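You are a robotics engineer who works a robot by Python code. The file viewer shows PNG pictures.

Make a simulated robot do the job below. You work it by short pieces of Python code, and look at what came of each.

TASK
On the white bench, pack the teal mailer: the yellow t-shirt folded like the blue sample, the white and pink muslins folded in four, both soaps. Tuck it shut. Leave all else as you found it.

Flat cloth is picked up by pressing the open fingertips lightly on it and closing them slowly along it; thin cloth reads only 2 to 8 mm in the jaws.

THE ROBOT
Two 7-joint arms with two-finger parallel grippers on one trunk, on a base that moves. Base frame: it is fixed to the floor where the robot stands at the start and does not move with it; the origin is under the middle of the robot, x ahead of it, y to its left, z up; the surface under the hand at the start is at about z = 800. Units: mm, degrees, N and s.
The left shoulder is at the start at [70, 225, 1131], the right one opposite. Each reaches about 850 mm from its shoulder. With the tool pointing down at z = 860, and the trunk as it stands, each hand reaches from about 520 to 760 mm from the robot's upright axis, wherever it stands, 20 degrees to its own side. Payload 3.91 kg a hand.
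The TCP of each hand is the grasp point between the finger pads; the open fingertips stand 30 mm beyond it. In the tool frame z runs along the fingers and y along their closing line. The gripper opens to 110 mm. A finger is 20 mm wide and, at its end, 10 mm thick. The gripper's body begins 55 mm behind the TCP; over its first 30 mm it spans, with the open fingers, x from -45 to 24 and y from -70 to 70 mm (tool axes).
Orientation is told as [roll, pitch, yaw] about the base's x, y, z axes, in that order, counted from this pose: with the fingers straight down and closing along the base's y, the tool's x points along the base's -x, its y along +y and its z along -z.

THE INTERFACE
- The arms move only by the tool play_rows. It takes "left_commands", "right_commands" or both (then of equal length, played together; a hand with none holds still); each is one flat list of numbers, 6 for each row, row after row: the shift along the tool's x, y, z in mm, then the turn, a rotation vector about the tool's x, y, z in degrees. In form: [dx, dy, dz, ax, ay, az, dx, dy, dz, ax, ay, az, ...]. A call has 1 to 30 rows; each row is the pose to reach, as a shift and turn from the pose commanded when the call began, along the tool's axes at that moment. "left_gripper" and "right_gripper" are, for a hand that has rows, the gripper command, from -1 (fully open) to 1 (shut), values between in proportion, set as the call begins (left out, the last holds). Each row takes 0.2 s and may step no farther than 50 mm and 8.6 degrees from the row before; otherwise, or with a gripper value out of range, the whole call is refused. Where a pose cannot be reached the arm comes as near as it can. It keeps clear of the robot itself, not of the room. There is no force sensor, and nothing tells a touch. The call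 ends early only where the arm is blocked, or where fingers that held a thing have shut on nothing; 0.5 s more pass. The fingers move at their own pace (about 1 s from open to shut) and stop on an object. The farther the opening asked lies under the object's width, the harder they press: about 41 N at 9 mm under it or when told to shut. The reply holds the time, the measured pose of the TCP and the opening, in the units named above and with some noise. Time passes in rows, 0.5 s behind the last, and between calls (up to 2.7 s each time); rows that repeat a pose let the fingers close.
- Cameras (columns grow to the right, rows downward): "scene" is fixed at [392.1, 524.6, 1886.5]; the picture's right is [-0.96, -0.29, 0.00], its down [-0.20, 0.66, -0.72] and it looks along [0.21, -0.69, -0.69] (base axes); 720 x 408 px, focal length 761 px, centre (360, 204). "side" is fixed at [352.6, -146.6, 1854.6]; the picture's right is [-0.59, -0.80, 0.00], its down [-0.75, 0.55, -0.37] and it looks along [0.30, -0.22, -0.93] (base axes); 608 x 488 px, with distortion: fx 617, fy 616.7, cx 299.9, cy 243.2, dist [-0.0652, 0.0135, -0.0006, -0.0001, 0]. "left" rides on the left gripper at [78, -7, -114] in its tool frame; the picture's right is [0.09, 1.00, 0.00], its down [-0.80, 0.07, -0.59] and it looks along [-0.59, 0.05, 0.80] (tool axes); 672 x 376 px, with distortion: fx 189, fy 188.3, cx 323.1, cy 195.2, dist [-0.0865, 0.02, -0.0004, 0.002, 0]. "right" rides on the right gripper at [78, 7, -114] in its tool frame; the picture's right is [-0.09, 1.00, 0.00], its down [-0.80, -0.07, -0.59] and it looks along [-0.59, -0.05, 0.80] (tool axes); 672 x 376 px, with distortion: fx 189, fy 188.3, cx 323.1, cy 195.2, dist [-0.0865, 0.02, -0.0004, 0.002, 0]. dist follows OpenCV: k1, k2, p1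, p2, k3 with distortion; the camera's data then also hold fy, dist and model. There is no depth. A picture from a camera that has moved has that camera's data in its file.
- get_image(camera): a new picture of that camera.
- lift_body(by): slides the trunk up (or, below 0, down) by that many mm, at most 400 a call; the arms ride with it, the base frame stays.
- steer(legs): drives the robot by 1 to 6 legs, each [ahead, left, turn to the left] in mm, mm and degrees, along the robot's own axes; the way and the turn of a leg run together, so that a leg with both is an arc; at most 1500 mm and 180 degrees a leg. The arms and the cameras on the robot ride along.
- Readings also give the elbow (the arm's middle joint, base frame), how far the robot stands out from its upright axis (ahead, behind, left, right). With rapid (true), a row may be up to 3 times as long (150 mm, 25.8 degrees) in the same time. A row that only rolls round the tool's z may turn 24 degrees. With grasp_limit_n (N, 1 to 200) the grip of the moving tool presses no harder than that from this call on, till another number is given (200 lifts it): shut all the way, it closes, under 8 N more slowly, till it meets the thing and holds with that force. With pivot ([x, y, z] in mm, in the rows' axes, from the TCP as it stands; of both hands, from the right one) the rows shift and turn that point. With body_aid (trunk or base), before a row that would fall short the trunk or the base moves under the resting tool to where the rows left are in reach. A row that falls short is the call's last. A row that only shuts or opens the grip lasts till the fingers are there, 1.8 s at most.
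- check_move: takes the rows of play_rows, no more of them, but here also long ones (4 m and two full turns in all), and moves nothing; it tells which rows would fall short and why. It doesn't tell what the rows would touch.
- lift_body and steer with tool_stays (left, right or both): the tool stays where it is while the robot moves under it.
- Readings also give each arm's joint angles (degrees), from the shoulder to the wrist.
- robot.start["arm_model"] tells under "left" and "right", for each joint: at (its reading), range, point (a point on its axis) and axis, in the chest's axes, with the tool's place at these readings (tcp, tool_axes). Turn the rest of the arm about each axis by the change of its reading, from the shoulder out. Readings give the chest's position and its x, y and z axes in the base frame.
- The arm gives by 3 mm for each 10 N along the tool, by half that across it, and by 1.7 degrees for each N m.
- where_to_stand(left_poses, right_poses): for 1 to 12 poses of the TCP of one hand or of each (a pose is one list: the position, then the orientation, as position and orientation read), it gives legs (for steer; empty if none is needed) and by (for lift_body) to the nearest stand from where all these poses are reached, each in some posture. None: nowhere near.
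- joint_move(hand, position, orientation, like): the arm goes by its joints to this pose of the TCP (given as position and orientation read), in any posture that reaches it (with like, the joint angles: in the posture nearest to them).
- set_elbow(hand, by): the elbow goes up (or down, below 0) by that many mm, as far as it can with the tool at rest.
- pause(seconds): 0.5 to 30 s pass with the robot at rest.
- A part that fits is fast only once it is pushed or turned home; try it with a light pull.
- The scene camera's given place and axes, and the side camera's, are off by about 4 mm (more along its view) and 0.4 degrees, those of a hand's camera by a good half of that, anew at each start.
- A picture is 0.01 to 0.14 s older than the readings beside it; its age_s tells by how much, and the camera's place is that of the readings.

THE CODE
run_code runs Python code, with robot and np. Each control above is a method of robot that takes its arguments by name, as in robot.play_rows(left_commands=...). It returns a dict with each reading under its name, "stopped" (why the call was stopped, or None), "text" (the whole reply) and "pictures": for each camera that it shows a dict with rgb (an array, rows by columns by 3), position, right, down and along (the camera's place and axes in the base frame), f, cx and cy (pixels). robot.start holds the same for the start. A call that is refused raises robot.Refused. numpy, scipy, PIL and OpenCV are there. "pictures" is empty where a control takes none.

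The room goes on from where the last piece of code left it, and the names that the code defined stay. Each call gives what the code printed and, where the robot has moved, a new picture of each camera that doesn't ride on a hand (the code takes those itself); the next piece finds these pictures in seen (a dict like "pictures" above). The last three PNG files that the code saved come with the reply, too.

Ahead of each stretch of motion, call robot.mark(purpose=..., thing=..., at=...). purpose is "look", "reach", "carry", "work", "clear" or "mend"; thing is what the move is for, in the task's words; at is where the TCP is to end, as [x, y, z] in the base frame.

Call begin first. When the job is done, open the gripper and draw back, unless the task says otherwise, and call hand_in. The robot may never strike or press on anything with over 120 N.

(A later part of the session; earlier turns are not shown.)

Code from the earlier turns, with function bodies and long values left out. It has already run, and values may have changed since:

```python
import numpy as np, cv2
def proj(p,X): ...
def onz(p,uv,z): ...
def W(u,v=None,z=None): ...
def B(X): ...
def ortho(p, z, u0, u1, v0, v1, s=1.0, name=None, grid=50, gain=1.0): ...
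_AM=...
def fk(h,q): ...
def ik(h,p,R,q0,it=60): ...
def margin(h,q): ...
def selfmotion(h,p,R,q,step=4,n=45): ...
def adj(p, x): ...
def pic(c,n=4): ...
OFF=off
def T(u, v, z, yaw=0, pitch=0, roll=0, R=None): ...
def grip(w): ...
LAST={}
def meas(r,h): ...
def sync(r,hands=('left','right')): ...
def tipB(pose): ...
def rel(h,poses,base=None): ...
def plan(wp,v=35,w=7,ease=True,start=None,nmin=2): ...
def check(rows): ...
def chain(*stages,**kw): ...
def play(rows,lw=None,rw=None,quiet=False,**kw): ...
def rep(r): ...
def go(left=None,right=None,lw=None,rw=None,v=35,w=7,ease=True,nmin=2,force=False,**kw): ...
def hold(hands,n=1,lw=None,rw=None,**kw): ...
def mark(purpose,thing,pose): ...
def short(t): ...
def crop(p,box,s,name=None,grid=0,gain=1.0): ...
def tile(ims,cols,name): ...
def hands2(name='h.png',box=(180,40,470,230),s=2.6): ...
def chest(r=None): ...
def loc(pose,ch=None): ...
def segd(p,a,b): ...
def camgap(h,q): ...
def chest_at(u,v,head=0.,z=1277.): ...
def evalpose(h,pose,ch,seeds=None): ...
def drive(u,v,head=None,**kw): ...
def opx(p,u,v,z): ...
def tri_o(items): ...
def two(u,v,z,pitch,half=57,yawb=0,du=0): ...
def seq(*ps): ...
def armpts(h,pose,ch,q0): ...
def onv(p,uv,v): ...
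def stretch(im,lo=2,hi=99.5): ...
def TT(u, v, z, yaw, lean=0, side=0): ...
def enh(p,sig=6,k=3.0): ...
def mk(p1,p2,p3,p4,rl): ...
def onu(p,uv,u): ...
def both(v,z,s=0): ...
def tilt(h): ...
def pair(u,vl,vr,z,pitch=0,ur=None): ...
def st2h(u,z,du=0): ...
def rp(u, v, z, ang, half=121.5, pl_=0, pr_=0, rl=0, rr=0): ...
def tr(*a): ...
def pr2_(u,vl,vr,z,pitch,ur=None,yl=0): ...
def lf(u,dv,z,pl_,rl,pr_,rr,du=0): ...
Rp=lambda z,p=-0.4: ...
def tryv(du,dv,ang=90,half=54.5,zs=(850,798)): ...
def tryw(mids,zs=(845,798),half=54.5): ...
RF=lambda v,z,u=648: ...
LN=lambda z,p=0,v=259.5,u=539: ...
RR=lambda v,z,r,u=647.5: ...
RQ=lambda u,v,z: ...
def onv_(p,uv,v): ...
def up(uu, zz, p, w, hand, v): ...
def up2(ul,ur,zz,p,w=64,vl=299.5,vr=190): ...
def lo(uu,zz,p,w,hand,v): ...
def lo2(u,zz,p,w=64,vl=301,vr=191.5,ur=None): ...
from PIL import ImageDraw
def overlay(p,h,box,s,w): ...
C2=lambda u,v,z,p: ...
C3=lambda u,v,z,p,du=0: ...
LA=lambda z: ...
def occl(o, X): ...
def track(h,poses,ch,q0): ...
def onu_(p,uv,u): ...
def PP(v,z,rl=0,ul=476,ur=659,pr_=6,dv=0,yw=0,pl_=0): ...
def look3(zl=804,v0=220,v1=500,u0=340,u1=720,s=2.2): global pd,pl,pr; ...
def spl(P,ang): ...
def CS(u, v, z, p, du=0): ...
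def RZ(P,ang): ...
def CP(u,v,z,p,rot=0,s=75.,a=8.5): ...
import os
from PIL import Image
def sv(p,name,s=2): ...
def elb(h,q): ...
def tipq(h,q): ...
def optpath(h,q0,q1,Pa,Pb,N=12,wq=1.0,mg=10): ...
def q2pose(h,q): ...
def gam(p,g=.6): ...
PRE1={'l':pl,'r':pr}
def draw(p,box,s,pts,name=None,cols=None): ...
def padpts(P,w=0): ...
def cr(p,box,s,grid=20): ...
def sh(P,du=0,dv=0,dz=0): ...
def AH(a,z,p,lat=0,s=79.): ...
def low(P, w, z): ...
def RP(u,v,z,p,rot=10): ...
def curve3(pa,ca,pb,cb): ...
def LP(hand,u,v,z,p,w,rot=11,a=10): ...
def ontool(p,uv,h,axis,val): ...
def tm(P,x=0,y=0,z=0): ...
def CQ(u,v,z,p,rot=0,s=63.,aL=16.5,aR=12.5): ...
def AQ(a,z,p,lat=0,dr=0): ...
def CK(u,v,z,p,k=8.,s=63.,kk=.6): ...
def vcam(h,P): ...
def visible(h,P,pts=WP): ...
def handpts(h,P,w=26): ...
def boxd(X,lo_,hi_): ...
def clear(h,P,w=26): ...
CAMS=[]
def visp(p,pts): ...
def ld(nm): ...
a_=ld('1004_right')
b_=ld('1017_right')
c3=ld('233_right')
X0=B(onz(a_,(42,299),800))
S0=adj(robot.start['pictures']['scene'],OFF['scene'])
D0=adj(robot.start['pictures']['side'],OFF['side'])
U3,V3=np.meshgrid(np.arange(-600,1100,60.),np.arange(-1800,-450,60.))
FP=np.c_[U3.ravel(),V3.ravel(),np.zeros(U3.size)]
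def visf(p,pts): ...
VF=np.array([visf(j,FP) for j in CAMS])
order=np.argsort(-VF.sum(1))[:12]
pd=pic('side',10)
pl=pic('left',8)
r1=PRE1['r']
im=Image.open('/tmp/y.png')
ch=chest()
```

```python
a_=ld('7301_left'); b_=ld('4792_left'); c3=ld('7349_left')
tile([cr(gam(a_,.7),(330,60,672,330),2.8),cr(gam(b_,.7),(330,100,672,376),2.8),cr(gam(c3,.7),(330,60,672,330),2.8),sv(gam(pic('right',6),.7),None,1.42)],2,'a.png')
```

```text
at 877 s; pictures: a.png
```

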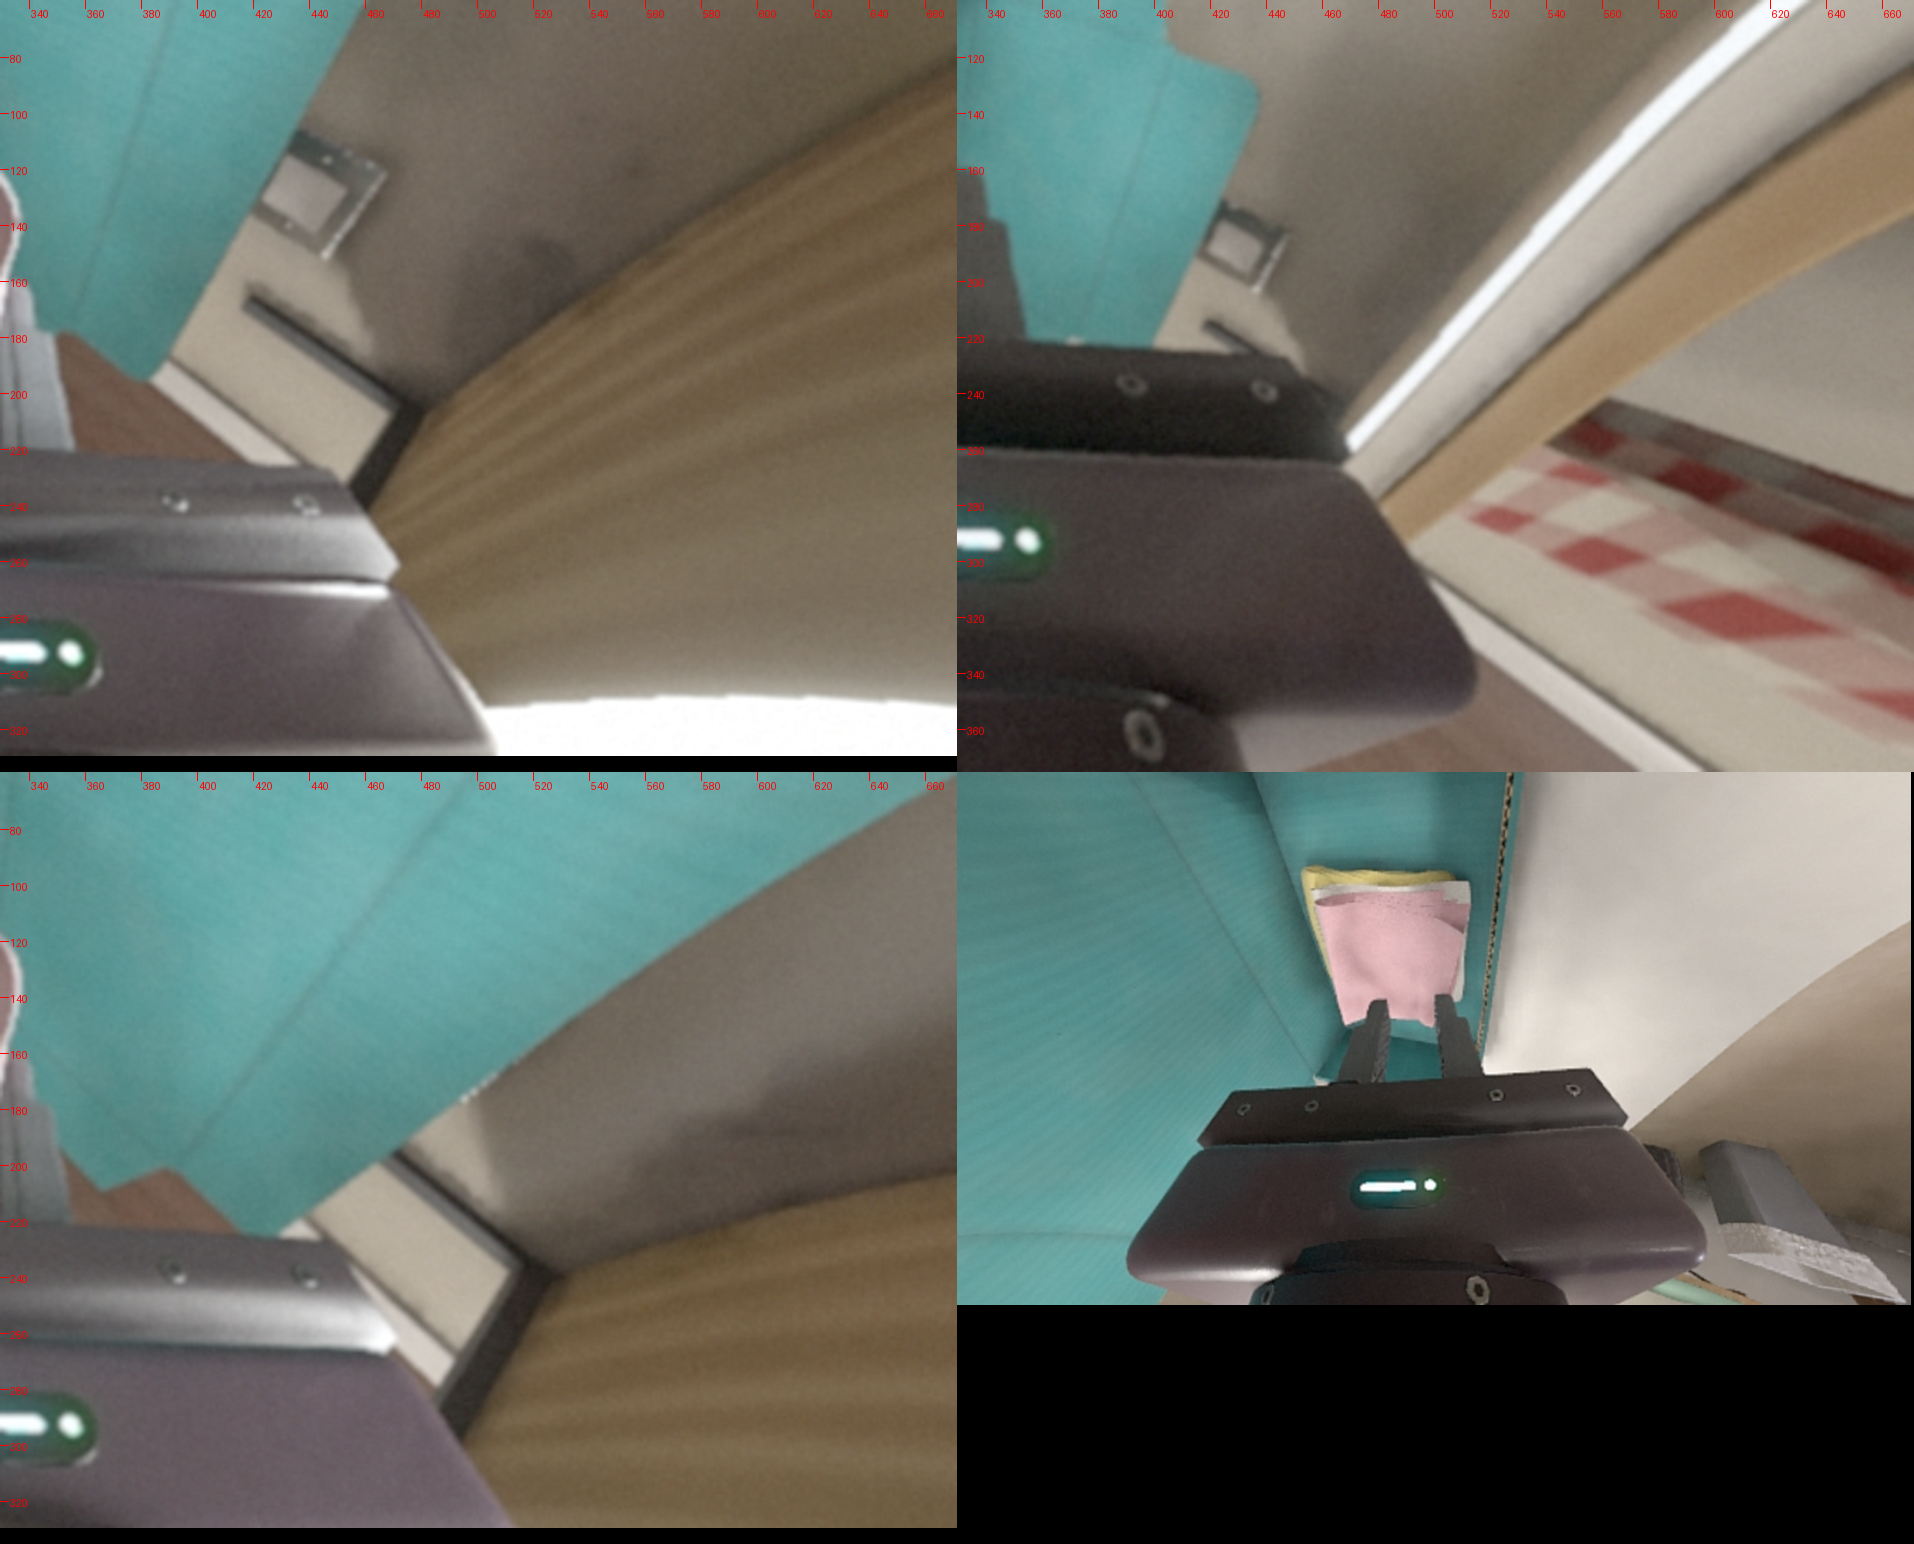

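```python
tr((a_,(445,151)),(b_,(436,202))); tr((a_,(466,121)),(b_,(446,182))); tr((a_,(417,167)),(b_,(418,215))); tr((a_,(417,167)),(c3,(465,198)))
for nm,uv in [('sw1',(445,151)),('sw2',(466,118)),('sw3',(419,135)),('sw4',(437,106)),('bracket bottom',(419,165)),('bracket top',(480,205)),('frame',(390,188)),('frame2',(440,228)),('door',(383,196))]:
    print(nm,onu_(a_,uv,1088).round())
# arm geometry
for h in ('right',):
    print(np.round(_AM[h]['pt']),np.round(_AM[h]['ax'],2),_AM[h]['tcp'],_AM[h]['at'])
print(LAST['r']['stands out'], LAST['r']['trunk travel left (down, up)'])
```

```text
[1018. -279. 1239.] [1.0, 1.0] from hand 439
[1026. -212. 1236.] [1.5, 1.5] from hand 442
[1045. -371. 1205.] [0.0, 0.0] from hand 456
[ 961. -310. 1219.] [0.2, 0.2] from hand 389
sw1 [1088. -319. 1232.]
sw2 [1088. -232. 1227.]
sw3 [1088. -318. 1158.]
sw4 [1088. -237. 1161.]
bracket bottom [1088. -394. 1199.]
bracket top [1088. -390. 1377.]
frame [1088. -535. 1160.]
frame2 [1088. -539. 1359.]
door [1088. -589. 1153.]
[[  67. -153.    1.]
 [  67. -223.    1.]
 [  74. -293.   57.]
 [ 112. -455.  186.]
 [ 387. -413.  123.]
 [ 405. -453.   62.]
 [ 405. -453.    6.]] [[ 0.   -1.    0.  ]
 [-0.99  0.    0.14]
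 [ 0.09 -0.77  0.63]
 [ 0.08  0.63  0.77]
 [ 0.32 -0.75  0.58]
 [ 0.92  0.4   0.  ]
 [ 0.01 -0.   -1.  ]] [ 405.9 -452.7 -128.5] [ -7.93 129.09   1.36 103.94 -70.76  35.28 113.45]
[580.0, 260.0, 450.0, 430.0] [-839.0, 101.0]
at 877 s; pictures: none, as the robot has not moved
```

```python
S1=(503.7,58.3)
h1=T(610,-60,975,yaw=-120,pitch=14); h2=T(S1[0]+4,S1[1]-4,885,yaw=-177,pitch=0); G1=T(S1[0],S1[1],805,yaw=-177,pitch=0)
r1_=spl(T(670,-300,985,yaw=90,pitch=25),-10); r2_=spl(T(620,-400,990,yaw=90,pitch=30),-10)
rows=plan({'left':[h1,h2],'right':[r1_,r2_]},35,7.5); t=check(rows); print(len(rows['left']),t)
print(check(plan({'left':[h1,h2,G1],'right':[r1_,r2_,r2_]},35,7.5)))
if 'every row' in t:
    mark('reach','soap',G1)
    play(rows,lw=98,grasp_limit_n=200)
    pl=pic('left',6); pd=pic('side',4)
    tile([ortho(pl,825,450,560,0,120,6,grid=10),cr(pl,(220,40,430,220),4)],2,'a.png')
```

```text
14 every row is in reach
every row is in reach
t 880.6 base [66.6, -234.9, -19.5] chest z 1343.7
  left tip [508.5  55.4 884.5] err [ 0.8  1.1 -0.5] ang 0.4 w 98.4 q [82, 59, -115, 114, -62, -16, -36] el [ 379.  276. 1312.]
  right tip [ 620.6 -400.1  989.5] err [ 0.6 -0.1 -0.5] ang 0.2 w 26.4 q [79, 70, -100, 124, -45, -29, 38] el [ 330. -697. 1318.]
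at 881 s; pictures: scene, side, a.png
```

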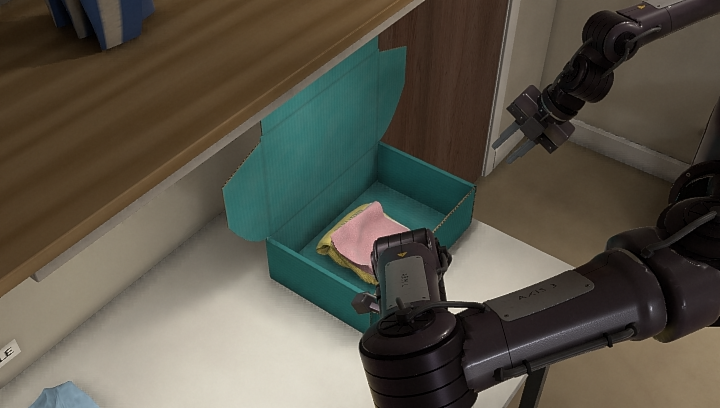

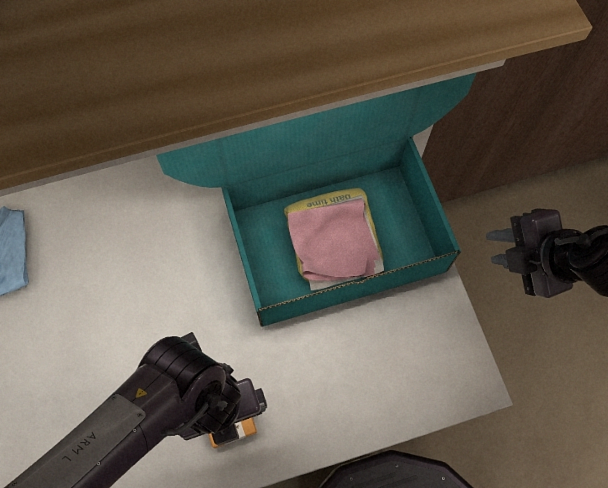

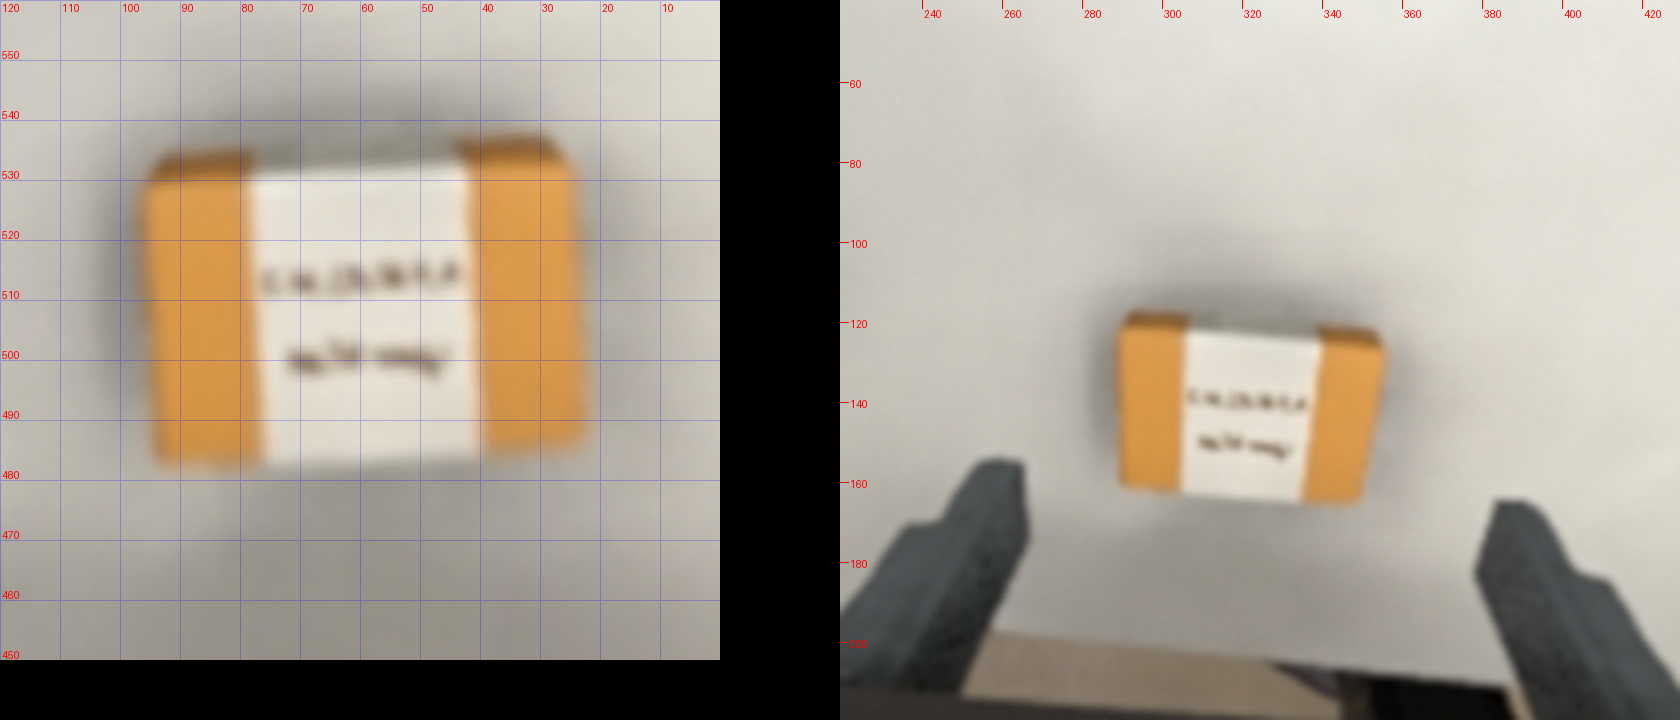

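```python
G1=T(505,58.5,805,yaw=-177)
c1=T(507,57,865,yaw=-172); c2=T(600,10,940,yaw=-135,pitch=2); c3_=T(735,-88,925,yaw=-92,pitch=5); c4=T(748,-95,868,yaw=-90,pitch=5); PL1=T(752,-96,812,yaw=-90,pitch=5)
print(check(plan({'left':[G1,c1,c2,c3_,c4,PL1]},30,7)))
mark('reach','soap',G1)
go(left=[G1],v=25,quiet=True)
hold(['left'],4,lw=0,grasp_limit_n=15)
```

```text
every row is in reach
t 885.0 base [66.6, -234.9, -19.6] chest z 1343.7
  left tip [505.8  59.3 805.3] err [0.8 0.8 0.3] ang 0.1 w 74.6 q [72, 54, -117, 103, -50, -19, -42] el [ 391.  259. 1276.]
  right tip [ 620.6 -399.7  989.6] err [ 0.6  0.3 -0.4] ang 0.2 w 26.4 q [79, 70, -100, 124, -45, -29, 38] el [ 331. -696. 1318.]
at 885 s; pictures: scene, side
```

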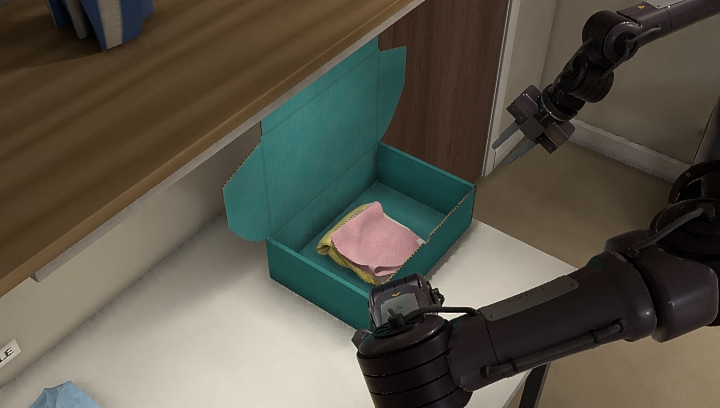

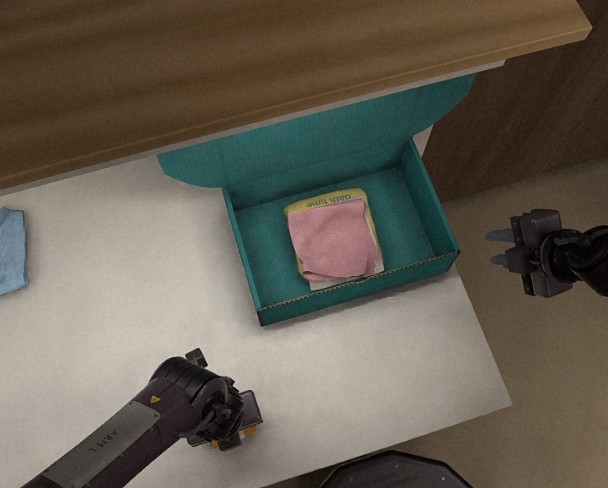

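```python
c2=T(590,10,942,yaw=-135,pitch=2); c3_=T(728,-88,935,yaw=-92,pitch=5); c4=T(749,-95,850,yaw=-90,pitch=5)
mark('carry','soap',PL1)
go(left=[c1,c2,c3_,c4],v=[25,35,35,25],w=7.5)
pl=pic('left',6)
tile([ortho(pl,808,680,840,-160,-30,4,grid=10),cr(gam(pl,.8),(200,40,450,220),4)],2,'a.png')
```

```text
t 890.2 base [66.6, -234.9, -19.5] chest z 1340.5
  left tip [750.6 -93.1 850.4] err [1.6 1.9 0.4] ang 0.2 w 74.5 q [74, 9, -102, 44, -64, -4, 36] el [ 498.   54. 1253.]
  right tip [ 620.7 -400.6  989.4] err [ 0.7 -0.6 -0.6] ang 0.3 w 26.4 q [82, 70, -102, 125, -45, -29, 39] el [ 332. -697. 1319.]
at 890 s; pictures: scene, side, a.png
```

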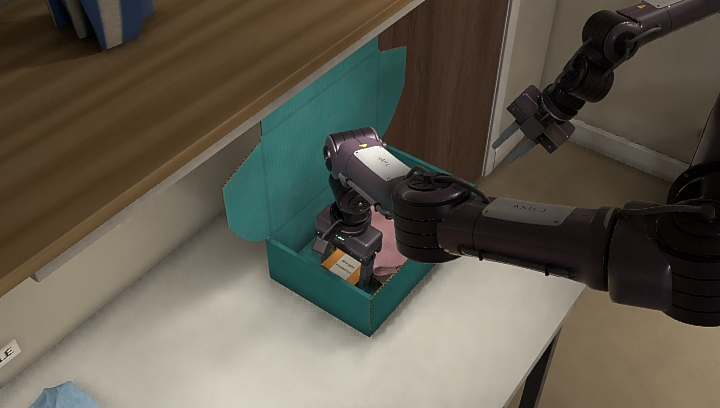

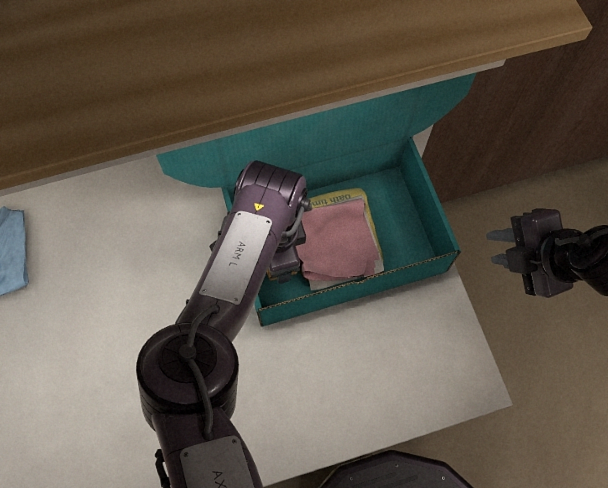

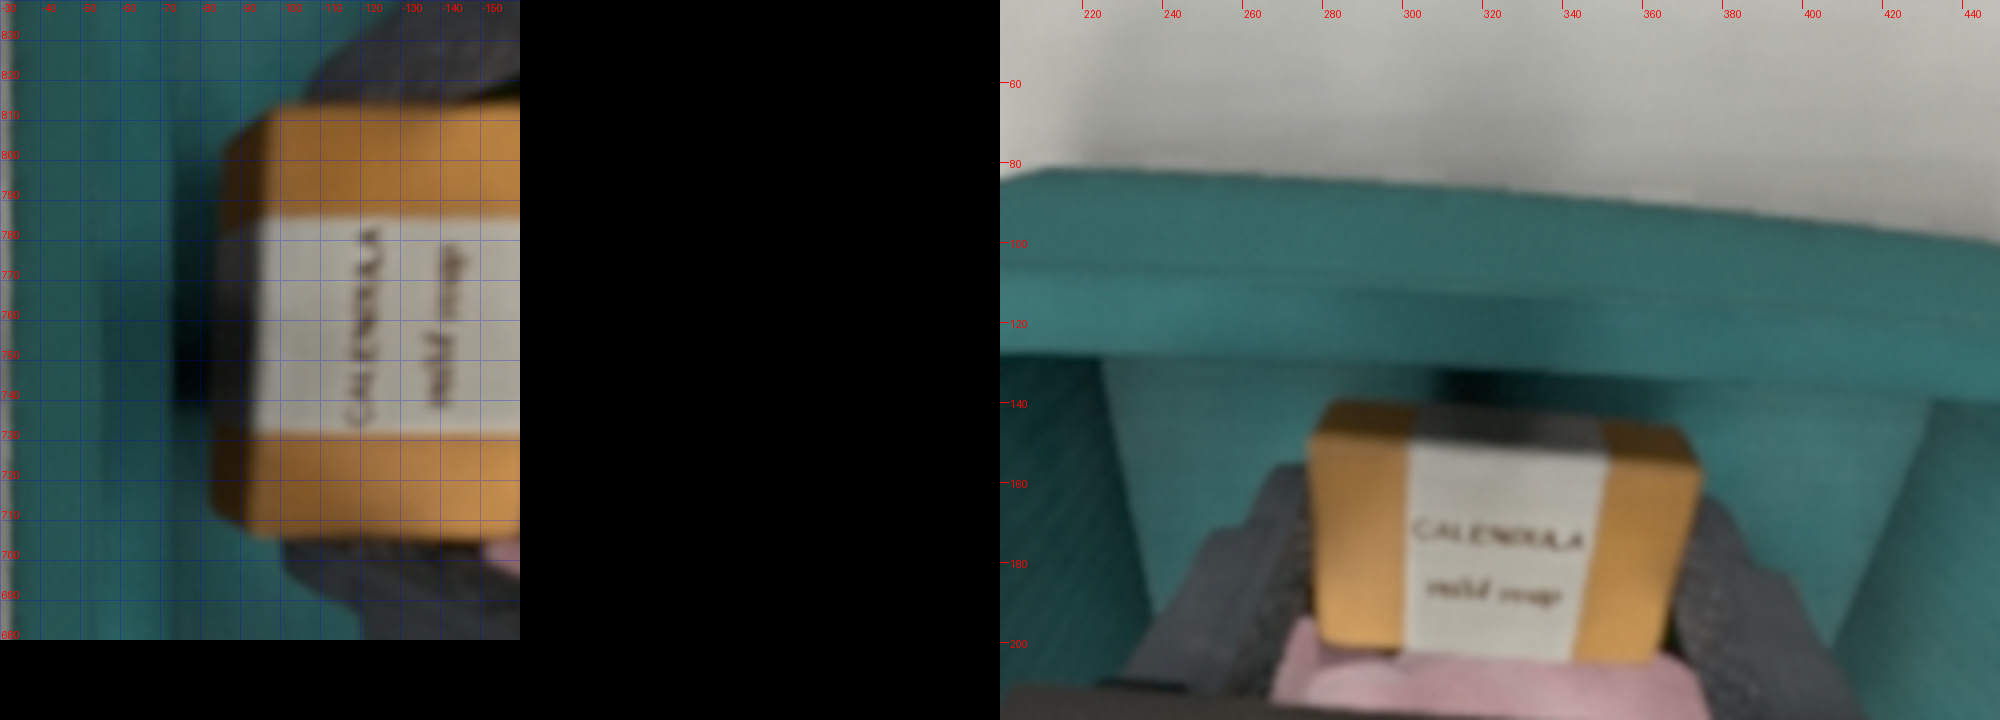

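```python
for uv in [(250,109),(325,112),(420,119),(250,129),(325,132),(420,139)]: print(uv,B(onz(pl,uv,903)).round(1))
PL1=T(751,-97,812,yaw=-90,pitch=5)
go(left=[PL1],v=14)
mark('clear','soap',T(730,-92,930,yaw=-90,pitch=8))
hold(['left'],2,lw=90,grasp_limit_n=200,quiet=True)
go(left=[T(748,-96,860,yaw=-90,pitch=5),T(715,-90,945,yaw=-90,pitch=10)],v=[20,32])
pl=pic('left',6); pd=pic('side',4)
tile([ortho(pl,824,640,900,-160,-20,3,grid=20),cr(gam(pl,.8),(200,20,470,220),4)],2,'a.png')
```

```text
(250, 109) [707.9 -32.9 903. ]
(325, 112) [741.5 -32.6 903. ]
(420, 119) [789.  -32.3 903. ]
(250, 129) [706.8 -42.  903. ]
(325, 132) [742.4 -42.  903. ]
(420, 139) [793.1 -42.4 903. ]
t 891.8 base [66.6, -234.9, -19.5] chest z 1340.5
  left tip [752.8 -95.2 811.7] err [ 1.8  1.8 -0.3] ang 0.2 w 74.5 q [69, 2, -105, 31, -60, -1, 32] el [ 491.   21. 1230.]
  right tip [ 620.5 -400.4  989.5] err [ 0.5 -0.4 -0.5] ang 0.3 w 26.4 q [82, 70, -102, 125, -45, -29, 39] el [ 332. -697. 1319.]
t 896.0 base [66.6, -234.9, -19.5] chest z 1343.0
  left tip [715.8 -88.9 944.5] err [ 0.8  1.1 -0.5] ang 0.2 w 89.4 q [81, 24, -97, 76, -72, -14, 51] el [ 490.  133. 1298.]
  right tip [ 620.7 -400.5  989.4] err [ 0.7 -0.5 -0.6] ang 0.3 w 26.4 q [82, 70, -102, 124, -44, -29, 39] el [ 332. -697. 1321.]
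at 896 s; pictures: scene, side
```

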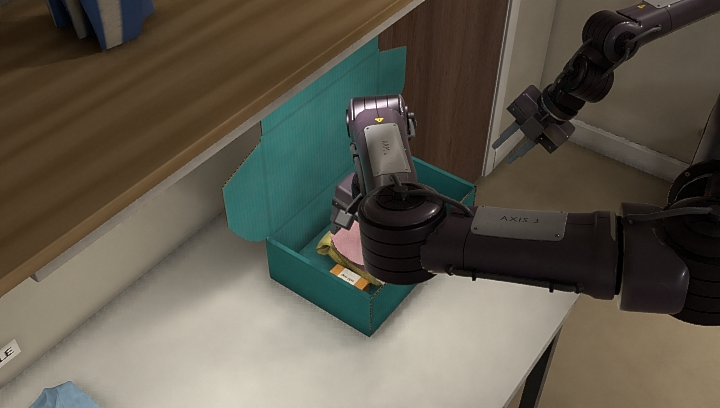

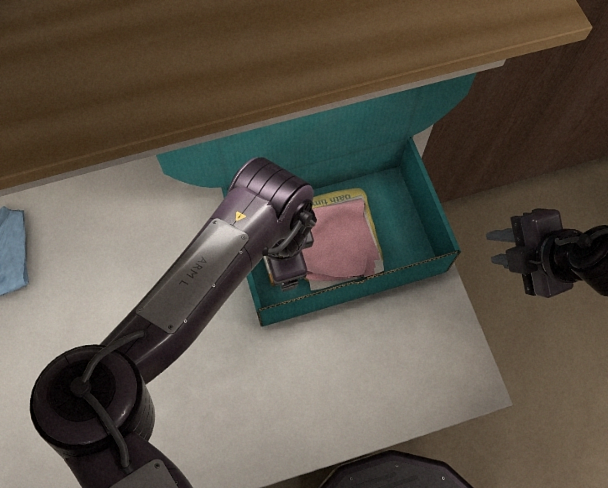

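```python
tile([ortho(pl,824,640,900,-160,-20,3,grid=20),cr(gam(pl,.8),(200,20,440,220),3.9)],2,'a.png')
def armpts(h,q,ch):
    t,Rr,pts,axs=fk(h,q); c_,Rc_=ch; Pw=B(c_+pts@Rc_.T); Aw=B(axs@Rc_.T); out=[]
    def seg(a,b,r,n=5):
        for s in np.linspace(0,1,n): out.append(np.r_[a*(1-s)+b*s,r])
    seg(Pw[1],Pw[3],58); seg(Pw[3]-35*Aw[3],Pw[3]+35*Aw[3],68,3); seg(Pw[3],Pw[4],50,6); seg(Pw[4]-25*Aw[4],Pw[4]+25*Aw[4],52,3); seg(Pw[5]-25*Aw[5],Pw[5]+25*Aw[5],45,3); seg(Pw[5],Pw[6],42,2)
    return np.array(out)
OBS={'box':([654,-383,800],[886,-33,903]),'lid':([880,-383,903],[893,-33,1215]),'wing':([880,-480,903],[893,63,1120]),'bench':([399,-401,775],[1090,510,800]),'shelf':([685,-600,1360],[1090,900,1450]),'wall':([1088,-3000,0],[1200,3000,3000]),'switch':([1040,-325,1150],[1090,-225,1240]),'bracket':([1070,-405,1195],[1090,-380,1365]),'handle':([1025,-800,950],[1090,-600,1100])}
def hpts(P,w):
    L=[]
    for x in (-45,24):
        for y in (-70,0,70):
            for z in (-55,-85): L.append([x,y,z])
    for x in (-40,40):
        for y in (-45,45): L.append([x,y,-120])
    for y in (-w/2-10,w/2+10):
        for x in (-10,10):
            for z in (0,-30): L.append([x,y,z])
    for y in (-22,22):
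        for x in (65,100):
            for z in (-100,-135): L.append([x,y,z])
    return B(P[0]+np.array(L,float)@P[1].T)
def clr(h,P,q,ch,w=90,skip=()):
    A=armpts(h,q,ch); Hn=hpts(P,w); best=(999,'')
    for k,(a,b) in OBS.items():
        if k in skip: continue
        d1=(boxd(A[:,:3],a,b)-A[:,3]).min(); d2=boxd(Hn,a,b).min() if k!='bench' else 999
        best=min(best,(round(d1),k+'-arm'),(round(d2),k+'-hand'))
    return best
SE=[[20,40,-60,80,0,-30,0],[70,40,-95,90,-50,-20,45],[20,20,-70,70,40,-20,-50],[60,40,-100,90,-40,-20,-120],[60,40,-100,90,-40,-20,130]]
def bestcl(h,P,ch,w=90,skip=(),seeds=SE):
    p,R=loc(P,ch); best=None
    for s in seeds:
        q,e=ik(h,p,R,s,40)
        if e>1: continue
        for qq in selfmotion(h,p,R,q,12,10):
            m=min(margin(h,qq).min(),camgap(h,qq)-46); A=armpts(h,qq,ch)
            c_=min(((boxd(A[:,:3],a,b)-A[:,3]).min(),k) for k,(a,b) in OBS.items() if k not in skip)
            sc=min(m*1.5,c_[0])
            if best is None or sc>best[0]: best=(round(sc),round(m),round(c_[0]),c_[1],qq.round().astype(int).tolist())
        break
    return best
import time; t0=time.time()
GA=T(965,-258,806,yaw=0,pitch=-6,roll=4)   # across the length, camera toward the lid
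GB=T(965,-258,806,yaw=180,pitch=-3,roll=4) # across the length, camera toward the wall
GC=T(965,-258,806,yaw=90,pitch=-6,roll=45)
for nm,G_ in (('A',GA),('B',GB),('C',GC)):
    print(nm,min((round(boxd(hpts(G_,90 if nm!='C' else 70),a,b).min()),k) for k,(a,b) in OBS.items() if k!='bench'))
    res=[]
    for bu in (500,600,700):
        for bv in (-720,-800,-880):
            for hd in (30,55,80):
                for z in (1200,1340):
                    b=bestcl('right',G_,chest_at(bu,bv,hd-19.5,z))
                    if b: res.append((b[0],bu,bv,hd,z,b[1:]))
    res.sort(reverse=True)
    for r_ in res[:6]: print('  ',r_)
    print(time.time()-t0)
```

```text
A (0, 'lid')
   (16, 700, -880, 80, 1340, (12, 16, 'wing', [54, -6, 8, 14, 8, -64, 72]))
   (14, 600, -720, 55, 1340, (18, 14, 'wall', [44, -5, -19, 31, -45, -66, 115]))
   (14, 600, -880, 80, 1200, (27, 14, 'handle', [53, 6, 12, 37, -43, -88, 111]))
   (12, 600, -800, 80, 1340, (32, 12, 'wing', [34, 9, 7, 45, -42, -74, 110]))
   (10, 600, -800, 55, 1200, (8, 10, 'wing', [59, -15, -5, 25, -32, -82, 101]))
   (9, 700, -720, 80, 1340, (17, 9, 'wing', [8, -6, 5, 82, -8, -87, 84]))
1.7173330783843994
B (15, 'wall')
   (14, 700, -880, 80, 1340, (10, 14, 'lid', [55, -2, -7, 12, -16, -62, -79]))
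   (14, 600, -720, 55, 1340, (18, 14, 'handle', [43, -5, -24, 33, -45, -66, -61]))
   (11, 500, -720, 80, 1340, (20, 11, 'switch', [52, 44, -69, 52, -64, -12, -12]))
   (10, 600, -800, 80, 1340, (33, 10, 'wing', [33, 10, 3, 47, -42, -74, -67]))
   (10, 600, -880, 80, 1200, (27, 10, 'wing', [52, 6, 8, 38, -44, -88, -66]))
   (9, 600, -800, 55, 1200, (9, 9, 'wing', [60, -14, -9, 25, -37, -81, -72]))
3.3572702407836914
C (11, 'lid')
   (26, 600, -800, 80, 1200, (21, 26, 'wing', [8, -2, 26, 96, -51, -56, 15]))
   (26, 600, -880, 80, 1340, (23, 26, 'wing', [21, 0, 21, 55, -25, -35, -12]))
   (26, 500, -720, 80, 1340, (39, 26, 'wing', [-3, 20, 20, 74, -45, -22, 15]))
   (26, 500, -720, 55, 1340, (39, 26, 'wing', [27, 16, -23, 52, -39, -17, 18]))
   (26, 500, -720, 55, 1200, (23, 26, 'wing', [22, 0, 12, 76, -59, -53, 12]))
   (26, 500, -800, 80, 1340, (44, 26, 'wing', [12, 23, 8, 59, -40, -21, 16]))
4.708924055099487
at 896 s; pictures: a.png
```

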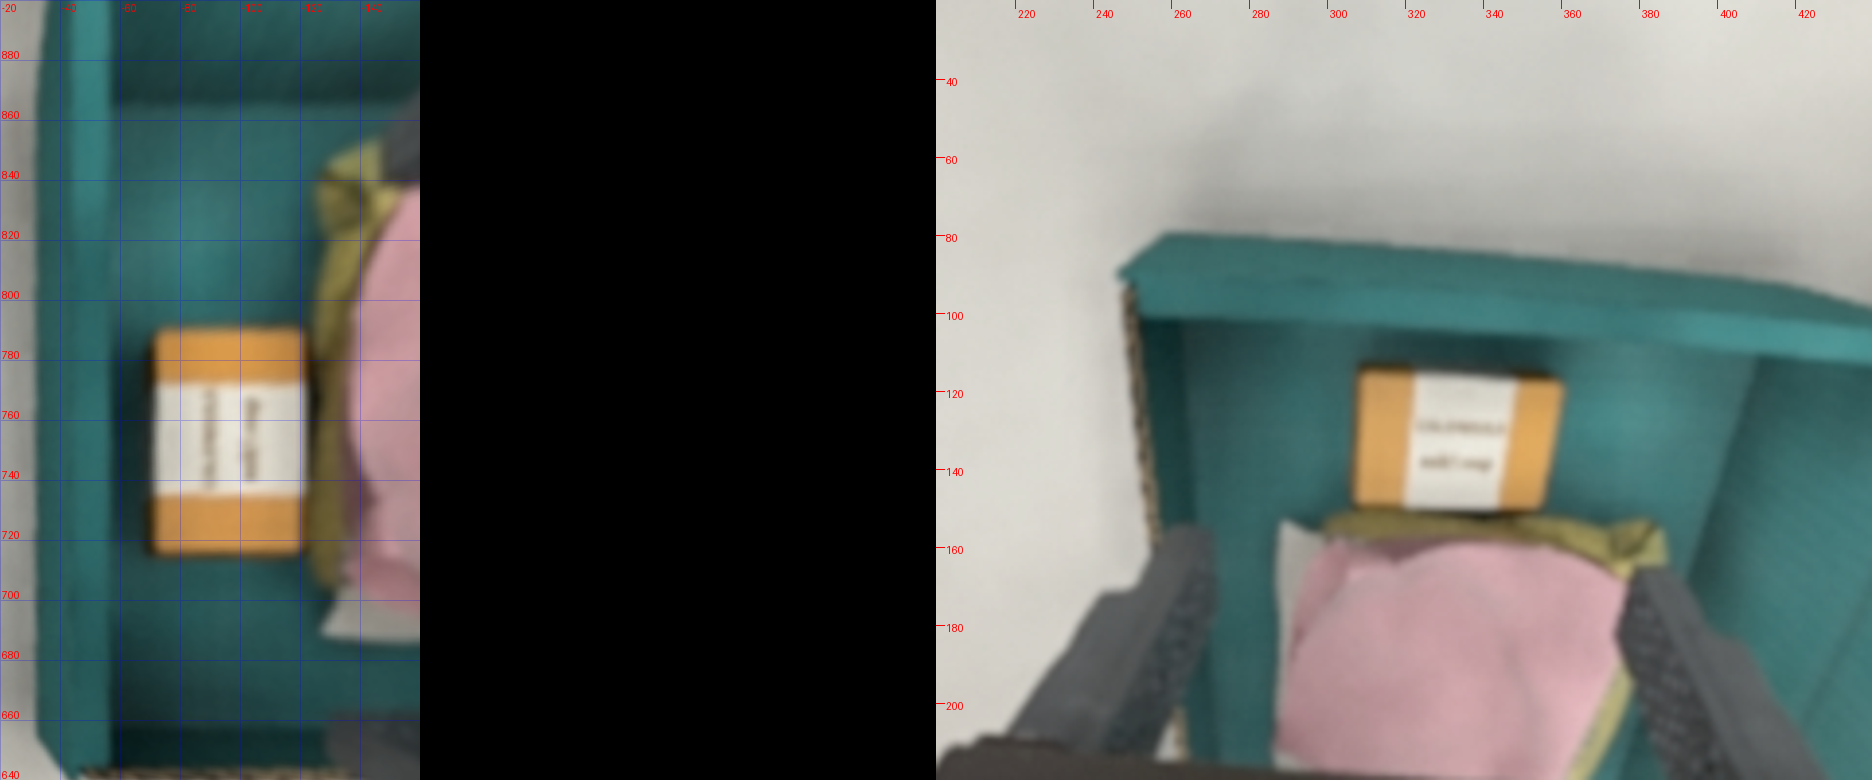

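```python
def swivel(h,q):
    t,Rr,pts,axs=fk(h,q); s=pts[1]; e=pts[3]; w=pts[4]; a=(w-s)/np.linalg.norm(w-s); d=np.array([0,0,-1.]); d=d-a*(d@a); d/=np.linalg.norm(d); o=np.cross(d,a)*(1 if h=='right' else -1)
    r=e-s; return np.degrees(np.arctan2(r@o,r@d))
print(swivel('right',np.array(LAST['r']['right_joint angles'])),swivel('left',np.array(LAST['r']['left_joint angles'])))
def prof(h,P,ch,seeds=SE,skip=()):
    p,R=loc(P,ch)
    for s in seeds:
        q,e=ik(h,p,R,s,40)
        if e>1: continue
        out=[]
        for qq in selfmotion(h,p,R,q,10,16):
            A=armpts(h,qq,ch); c_=min(((boxd(A[:,:3],a,b)-A[:,3]).min(),k) for k,(a,b) in OBS.items() if k not in skip)
            out.append((round(swivel(h,qq)),round(margin(h,qq).min()),round(c_[0]),c_[1],qq))
        return sorted(out,key=lambda x:x[0])
    return []
PL_=T(955,-530,900,yaw=90,pitch=0,roll=52); PG=T(965,-258,806,yaw=90,pitch=-6,roll=45); PU=T(965,-258,806,yaw=90,pitch=-8,roll=18)
res=[]
for bu in (380,450,520,590):
    for bv in (-740,-800,-860,-920):
        for hd in (40,60,80,100):
            for z in (1200,1340):
                ch=chest_at(bu,bv,hd-19.5,z); pr_=[prof('right',P,ch) for P in (PL_,PG)]
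                if not all(pr_): continue
                rng=[]
                for x in pr_:
                    ok=[a[0] for a in x if a[1]>=8 and a[2]>=22]; rng.append((min(ok),max(ok)) if ok else None)
                if None in rng: continue
                lo_=max(r[0] for r in rng); hi_=min(r[1] for r in rng)
                res.append((hi_-lo_,bu,bv,hd,z,rng,round(pr_[1][0][4][3])))
res.sort(reverse=True)
for r_ in res[:20]: print(r_)
```

```text
98.1137691003685 93.25052210982888
at 896 s; pictures: none, as the robot has not moved
```

```python
for st in [(500,-800,80,1340),(500,-720,55,1340),(450,-800,60,1250),(550,-900,80,1250)]:
    ch=chest_at(st[0],st[1],st[2]-19.5,st[3]); print(st)
    for P in (PL_,PG,PU):
        x=prof('right',P,ch); print('   ',[(a[0],a[1],a[2],a[3][:4]) for a in x[::3]], x[len(x)//2][4].round().tolist() if x else None)
```

```text
(500, -800, 80, 1340)
    [(-180, 6, -20, 'hand'), (159, 19, -11, 'hand'), (163, 29, -13, 'wall'), (165, 29, -13, 'wall'), (168, 29, -15, 'hand'), (172, 29, -17, 'hand')] [14.0, 96.0, -94.0, 115.0, 41.0, -6.0, 71.0]
    [(-42, 14, -23, 'wing'), (-23, 22, 2, 'wing'), (-1, 32, 24, 'wing'), (21, 42, 26, 'wing'), (42, 48, 20, 'hand'), (62, 55, 9, 'hand'), (80, 61, 0, 'hand'), (96, 62, -6, 'hand'), (111, 57, 0, 'hand'), (125, 34, 14, 'hand'), (142, 12, 18, 'wall')] [18.0, 43.0, -31.0, 62.0, -26.0, -4.0, 48.0]
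    [(-26, 22, -44, 'wing'), (-18, 26, -50, 'wing'), (-8, 32, -24, 'wing'), (6, 39, 4, 'wing'), (23, 31, 6, 'wall'), (42, 27, -5, 'wall'), (60, 27, -5, 'wall'), (79, 31, 3, 'wall'), (96, 38, 14, 'wall'), (113, 41, 17, 'lid'), (130, 20, 3, 'shel')] [41.0, 32.0, -26.0, 35.0, -57.0, -27.0, 44.0]
(500, -720, 55, 1340)
    [(27, 14, 0, 'hand'), (48, 30, 1, 'hand'), (70, 29, 2, 'hand'), (92, 25, 0, 'hand'), (111, 29, -2, 'hand'), (122, 29, -3, 'hand'), (126, 29, -4, 'hand'), (129, 29, -5, 'hand'), (131, 30, -5, 'hand'), (133, 27, -6, 'hand'), (137, 5, -7, 'hand')] [-22.0, 82.0, -33.0, 115.0, 7.0, -1.0, 55.0]
    [(-47, 3, -27, 'wing'), (-29, 12, -4, 'wing'), (-8, 21, 19, 'wing'), (13, 31, 25, 'wing'), (34, 40, 26, 'wall'), (54, 47, 18, 'hand'), (73, 52, 13, 'hand'), (91, 54, 6, 'hand'), (109, 38, 8, 'hand'), (128, 17, 19, 'wing')] [34.0, 24.0, -46.0, 54.0, -32.0, -7.0, 36.0]
    [(-37, 6, -43, 'wing'), (-27, 10, -49, 'wing'), (-17, 14, -46, 'wing'), (-6, 20, -20, 'wing'), (8, 26, 5, 'wing'), (25, 22, 8, 'wing'), (44, 16, 2, 'wall'), (64, 13, 4, 'wall'), (84, 18, 7, 'wing'), (102, 26, 13, 'wing'), (120, 24, 7, 'lid')] [51.0, 6.0, -30.0, 22.0, -52.0, -36.0, 26.0]
(450, -800, 60, 1250)
    [(111, 5, -8, 'hand'), (113, 19, -8, 'hand'), (114, 27, -8, 'hand'), (115, 27, -8, 'hand'), (117, 26, -8, 'hand'), (119, 26, -8, 'hand'), (124, 27, -9, 'hand'), (142, 26, -11, 'hand'), (164, 16, -17, 'hand')] [19.0, 93.0, -59.0, 118.0, -2.0, -2.0, 73.0]
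    [(-51, 5, -35, 'wing'), (-38, 11, -17, 'wing'), (-23, 19, 6, 'wing'), (-4, 28, 25, 'wing'), (16, 36, 26, 'wing'), (37, 39, 20, 'wall'), (57, 43, 18, 'wall'), (76, 46, 22, 'wall'), (94, 49, 15, 'wing'), (111, 36, 9, 'wing'), (130, 16, 9, 'wing')] [45.0, 22.0, -34.0, 44.0, -44.0, -13.0, 34.0]
    [(-28, 10, -50, 'wing'), (-19, 17, -47, 'wing'), (-10, 9, -27, 'wing')] [59.0, -1.0, 17.0, 18.0, -7.0, -67.0, -34.0]
(550, -900, 80, 1250)
    [(-173, 5, -42, 'hand'), (117, 15, -52, 'wall'), (123, 15, -56, 'wall'), (127, 15, -57, 'wall'), (132, 15, -58, 'wall'), (137, 15, -56, 'wall'), (147, 15, -57, 'wall'), (165, 16, -46, 'wall')] [19.0, 101.0, -73.0, 129.0, 17.0, -21.0, 79.0]
    [(-49, 6, -21, 'wing'), (-35, 13, 0, 'wing'), (-18, 22, 24, 'wing'), (2, 33, 25, 'wing'), (23, 44, 5, 'hand'), (43, 47, -26, 'hand'), (62, 52, -52, 'hand'), (80, 58, -51, 'hand'), (96, 61, -54, 'hand'), (112, 39, -32, 'hand'), (128, 17, -13, 'hand')] [32.0, 34.0, -27.0, 61.0, -36.0, -19.0, 48.0]
    [(-141, 4, -4, 'wall'), (-22, 22, -42, 'wing'), (-16, 26, -20, 'wing'), (-8, 31, 4, 'wing'), (3, 29, 19, 'wall'), (18, 19, 1, 'wall'), (35, 9, -5, 'wall')] [46.0, 8.0, 18.0, 38.0, -26.0, -71.0, -5.0]
at 896 s; pictures: none, as the robot has not moved
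```

```python
pr=pic('right',10); print(B(pr['position']).round())
sv(gam(pr,.7),'a.png',2.5)
def wallview(p,u,v0,v1,z0,z1,s=1.):
    vs=v1-(np.arange(int((v1-v0)*s))+.5)/s; zs=z1-(np.arange(int((z1-z0)*s))+.5)/s
    Z,V=np.meshgrid(zs,vs,indexing='ij'); uv=proj(p,W(np.stack([np.full_like(V,u),V,Z],-1))).astype(np.float32)
    im=Image.fromarray(cv2.remap(np.asarray(p['rgb']).astype(np.uint8),uv[...,0],uv[...,1],cv2.INTER_CUBIC)); return im
def gridw(im,v0,v1,z0,z1,s,g=100):
    ov=Image.new('RGBA',im.size,(0,0,0,0)); d=ImageDraw.Draw(ov)
    for z in range(int(np.ceil(z0/g))*g,int(z1)+1,g): y=(z1-z)*s; d.line([(0,y),(im.width,y)],fill=(0,0,255,60)); d.text((2,y-11),str(z),fill=(255,0,0,255))
    for v in range(int(np.ceil(v0/g))*g,int(v1)+1,g): x=(v1-v)*s; d.line([(x,0),(x,im.height)],fill=(0,0,255,60)); d.text((x+2,2),str(v),fill=(255,0,0,255))
    return Image.alpha_composite(im.convert('RGBA'),ov).convert('RGB')
ims=[gridw(wallview(gam(q,.7),1088,-1500,-300,500,1500,.5),-1500,-300,500,1500,.5) for q in (pr,ld('000_right'),ld('046_right'),ld('000_left'),ld('090_left'),pic('scene',4))]
tile(ims,3,'b.png')
```

```text
[ 549. -504. 1095.]
at 896 s; pictures: a.png, b.png
```

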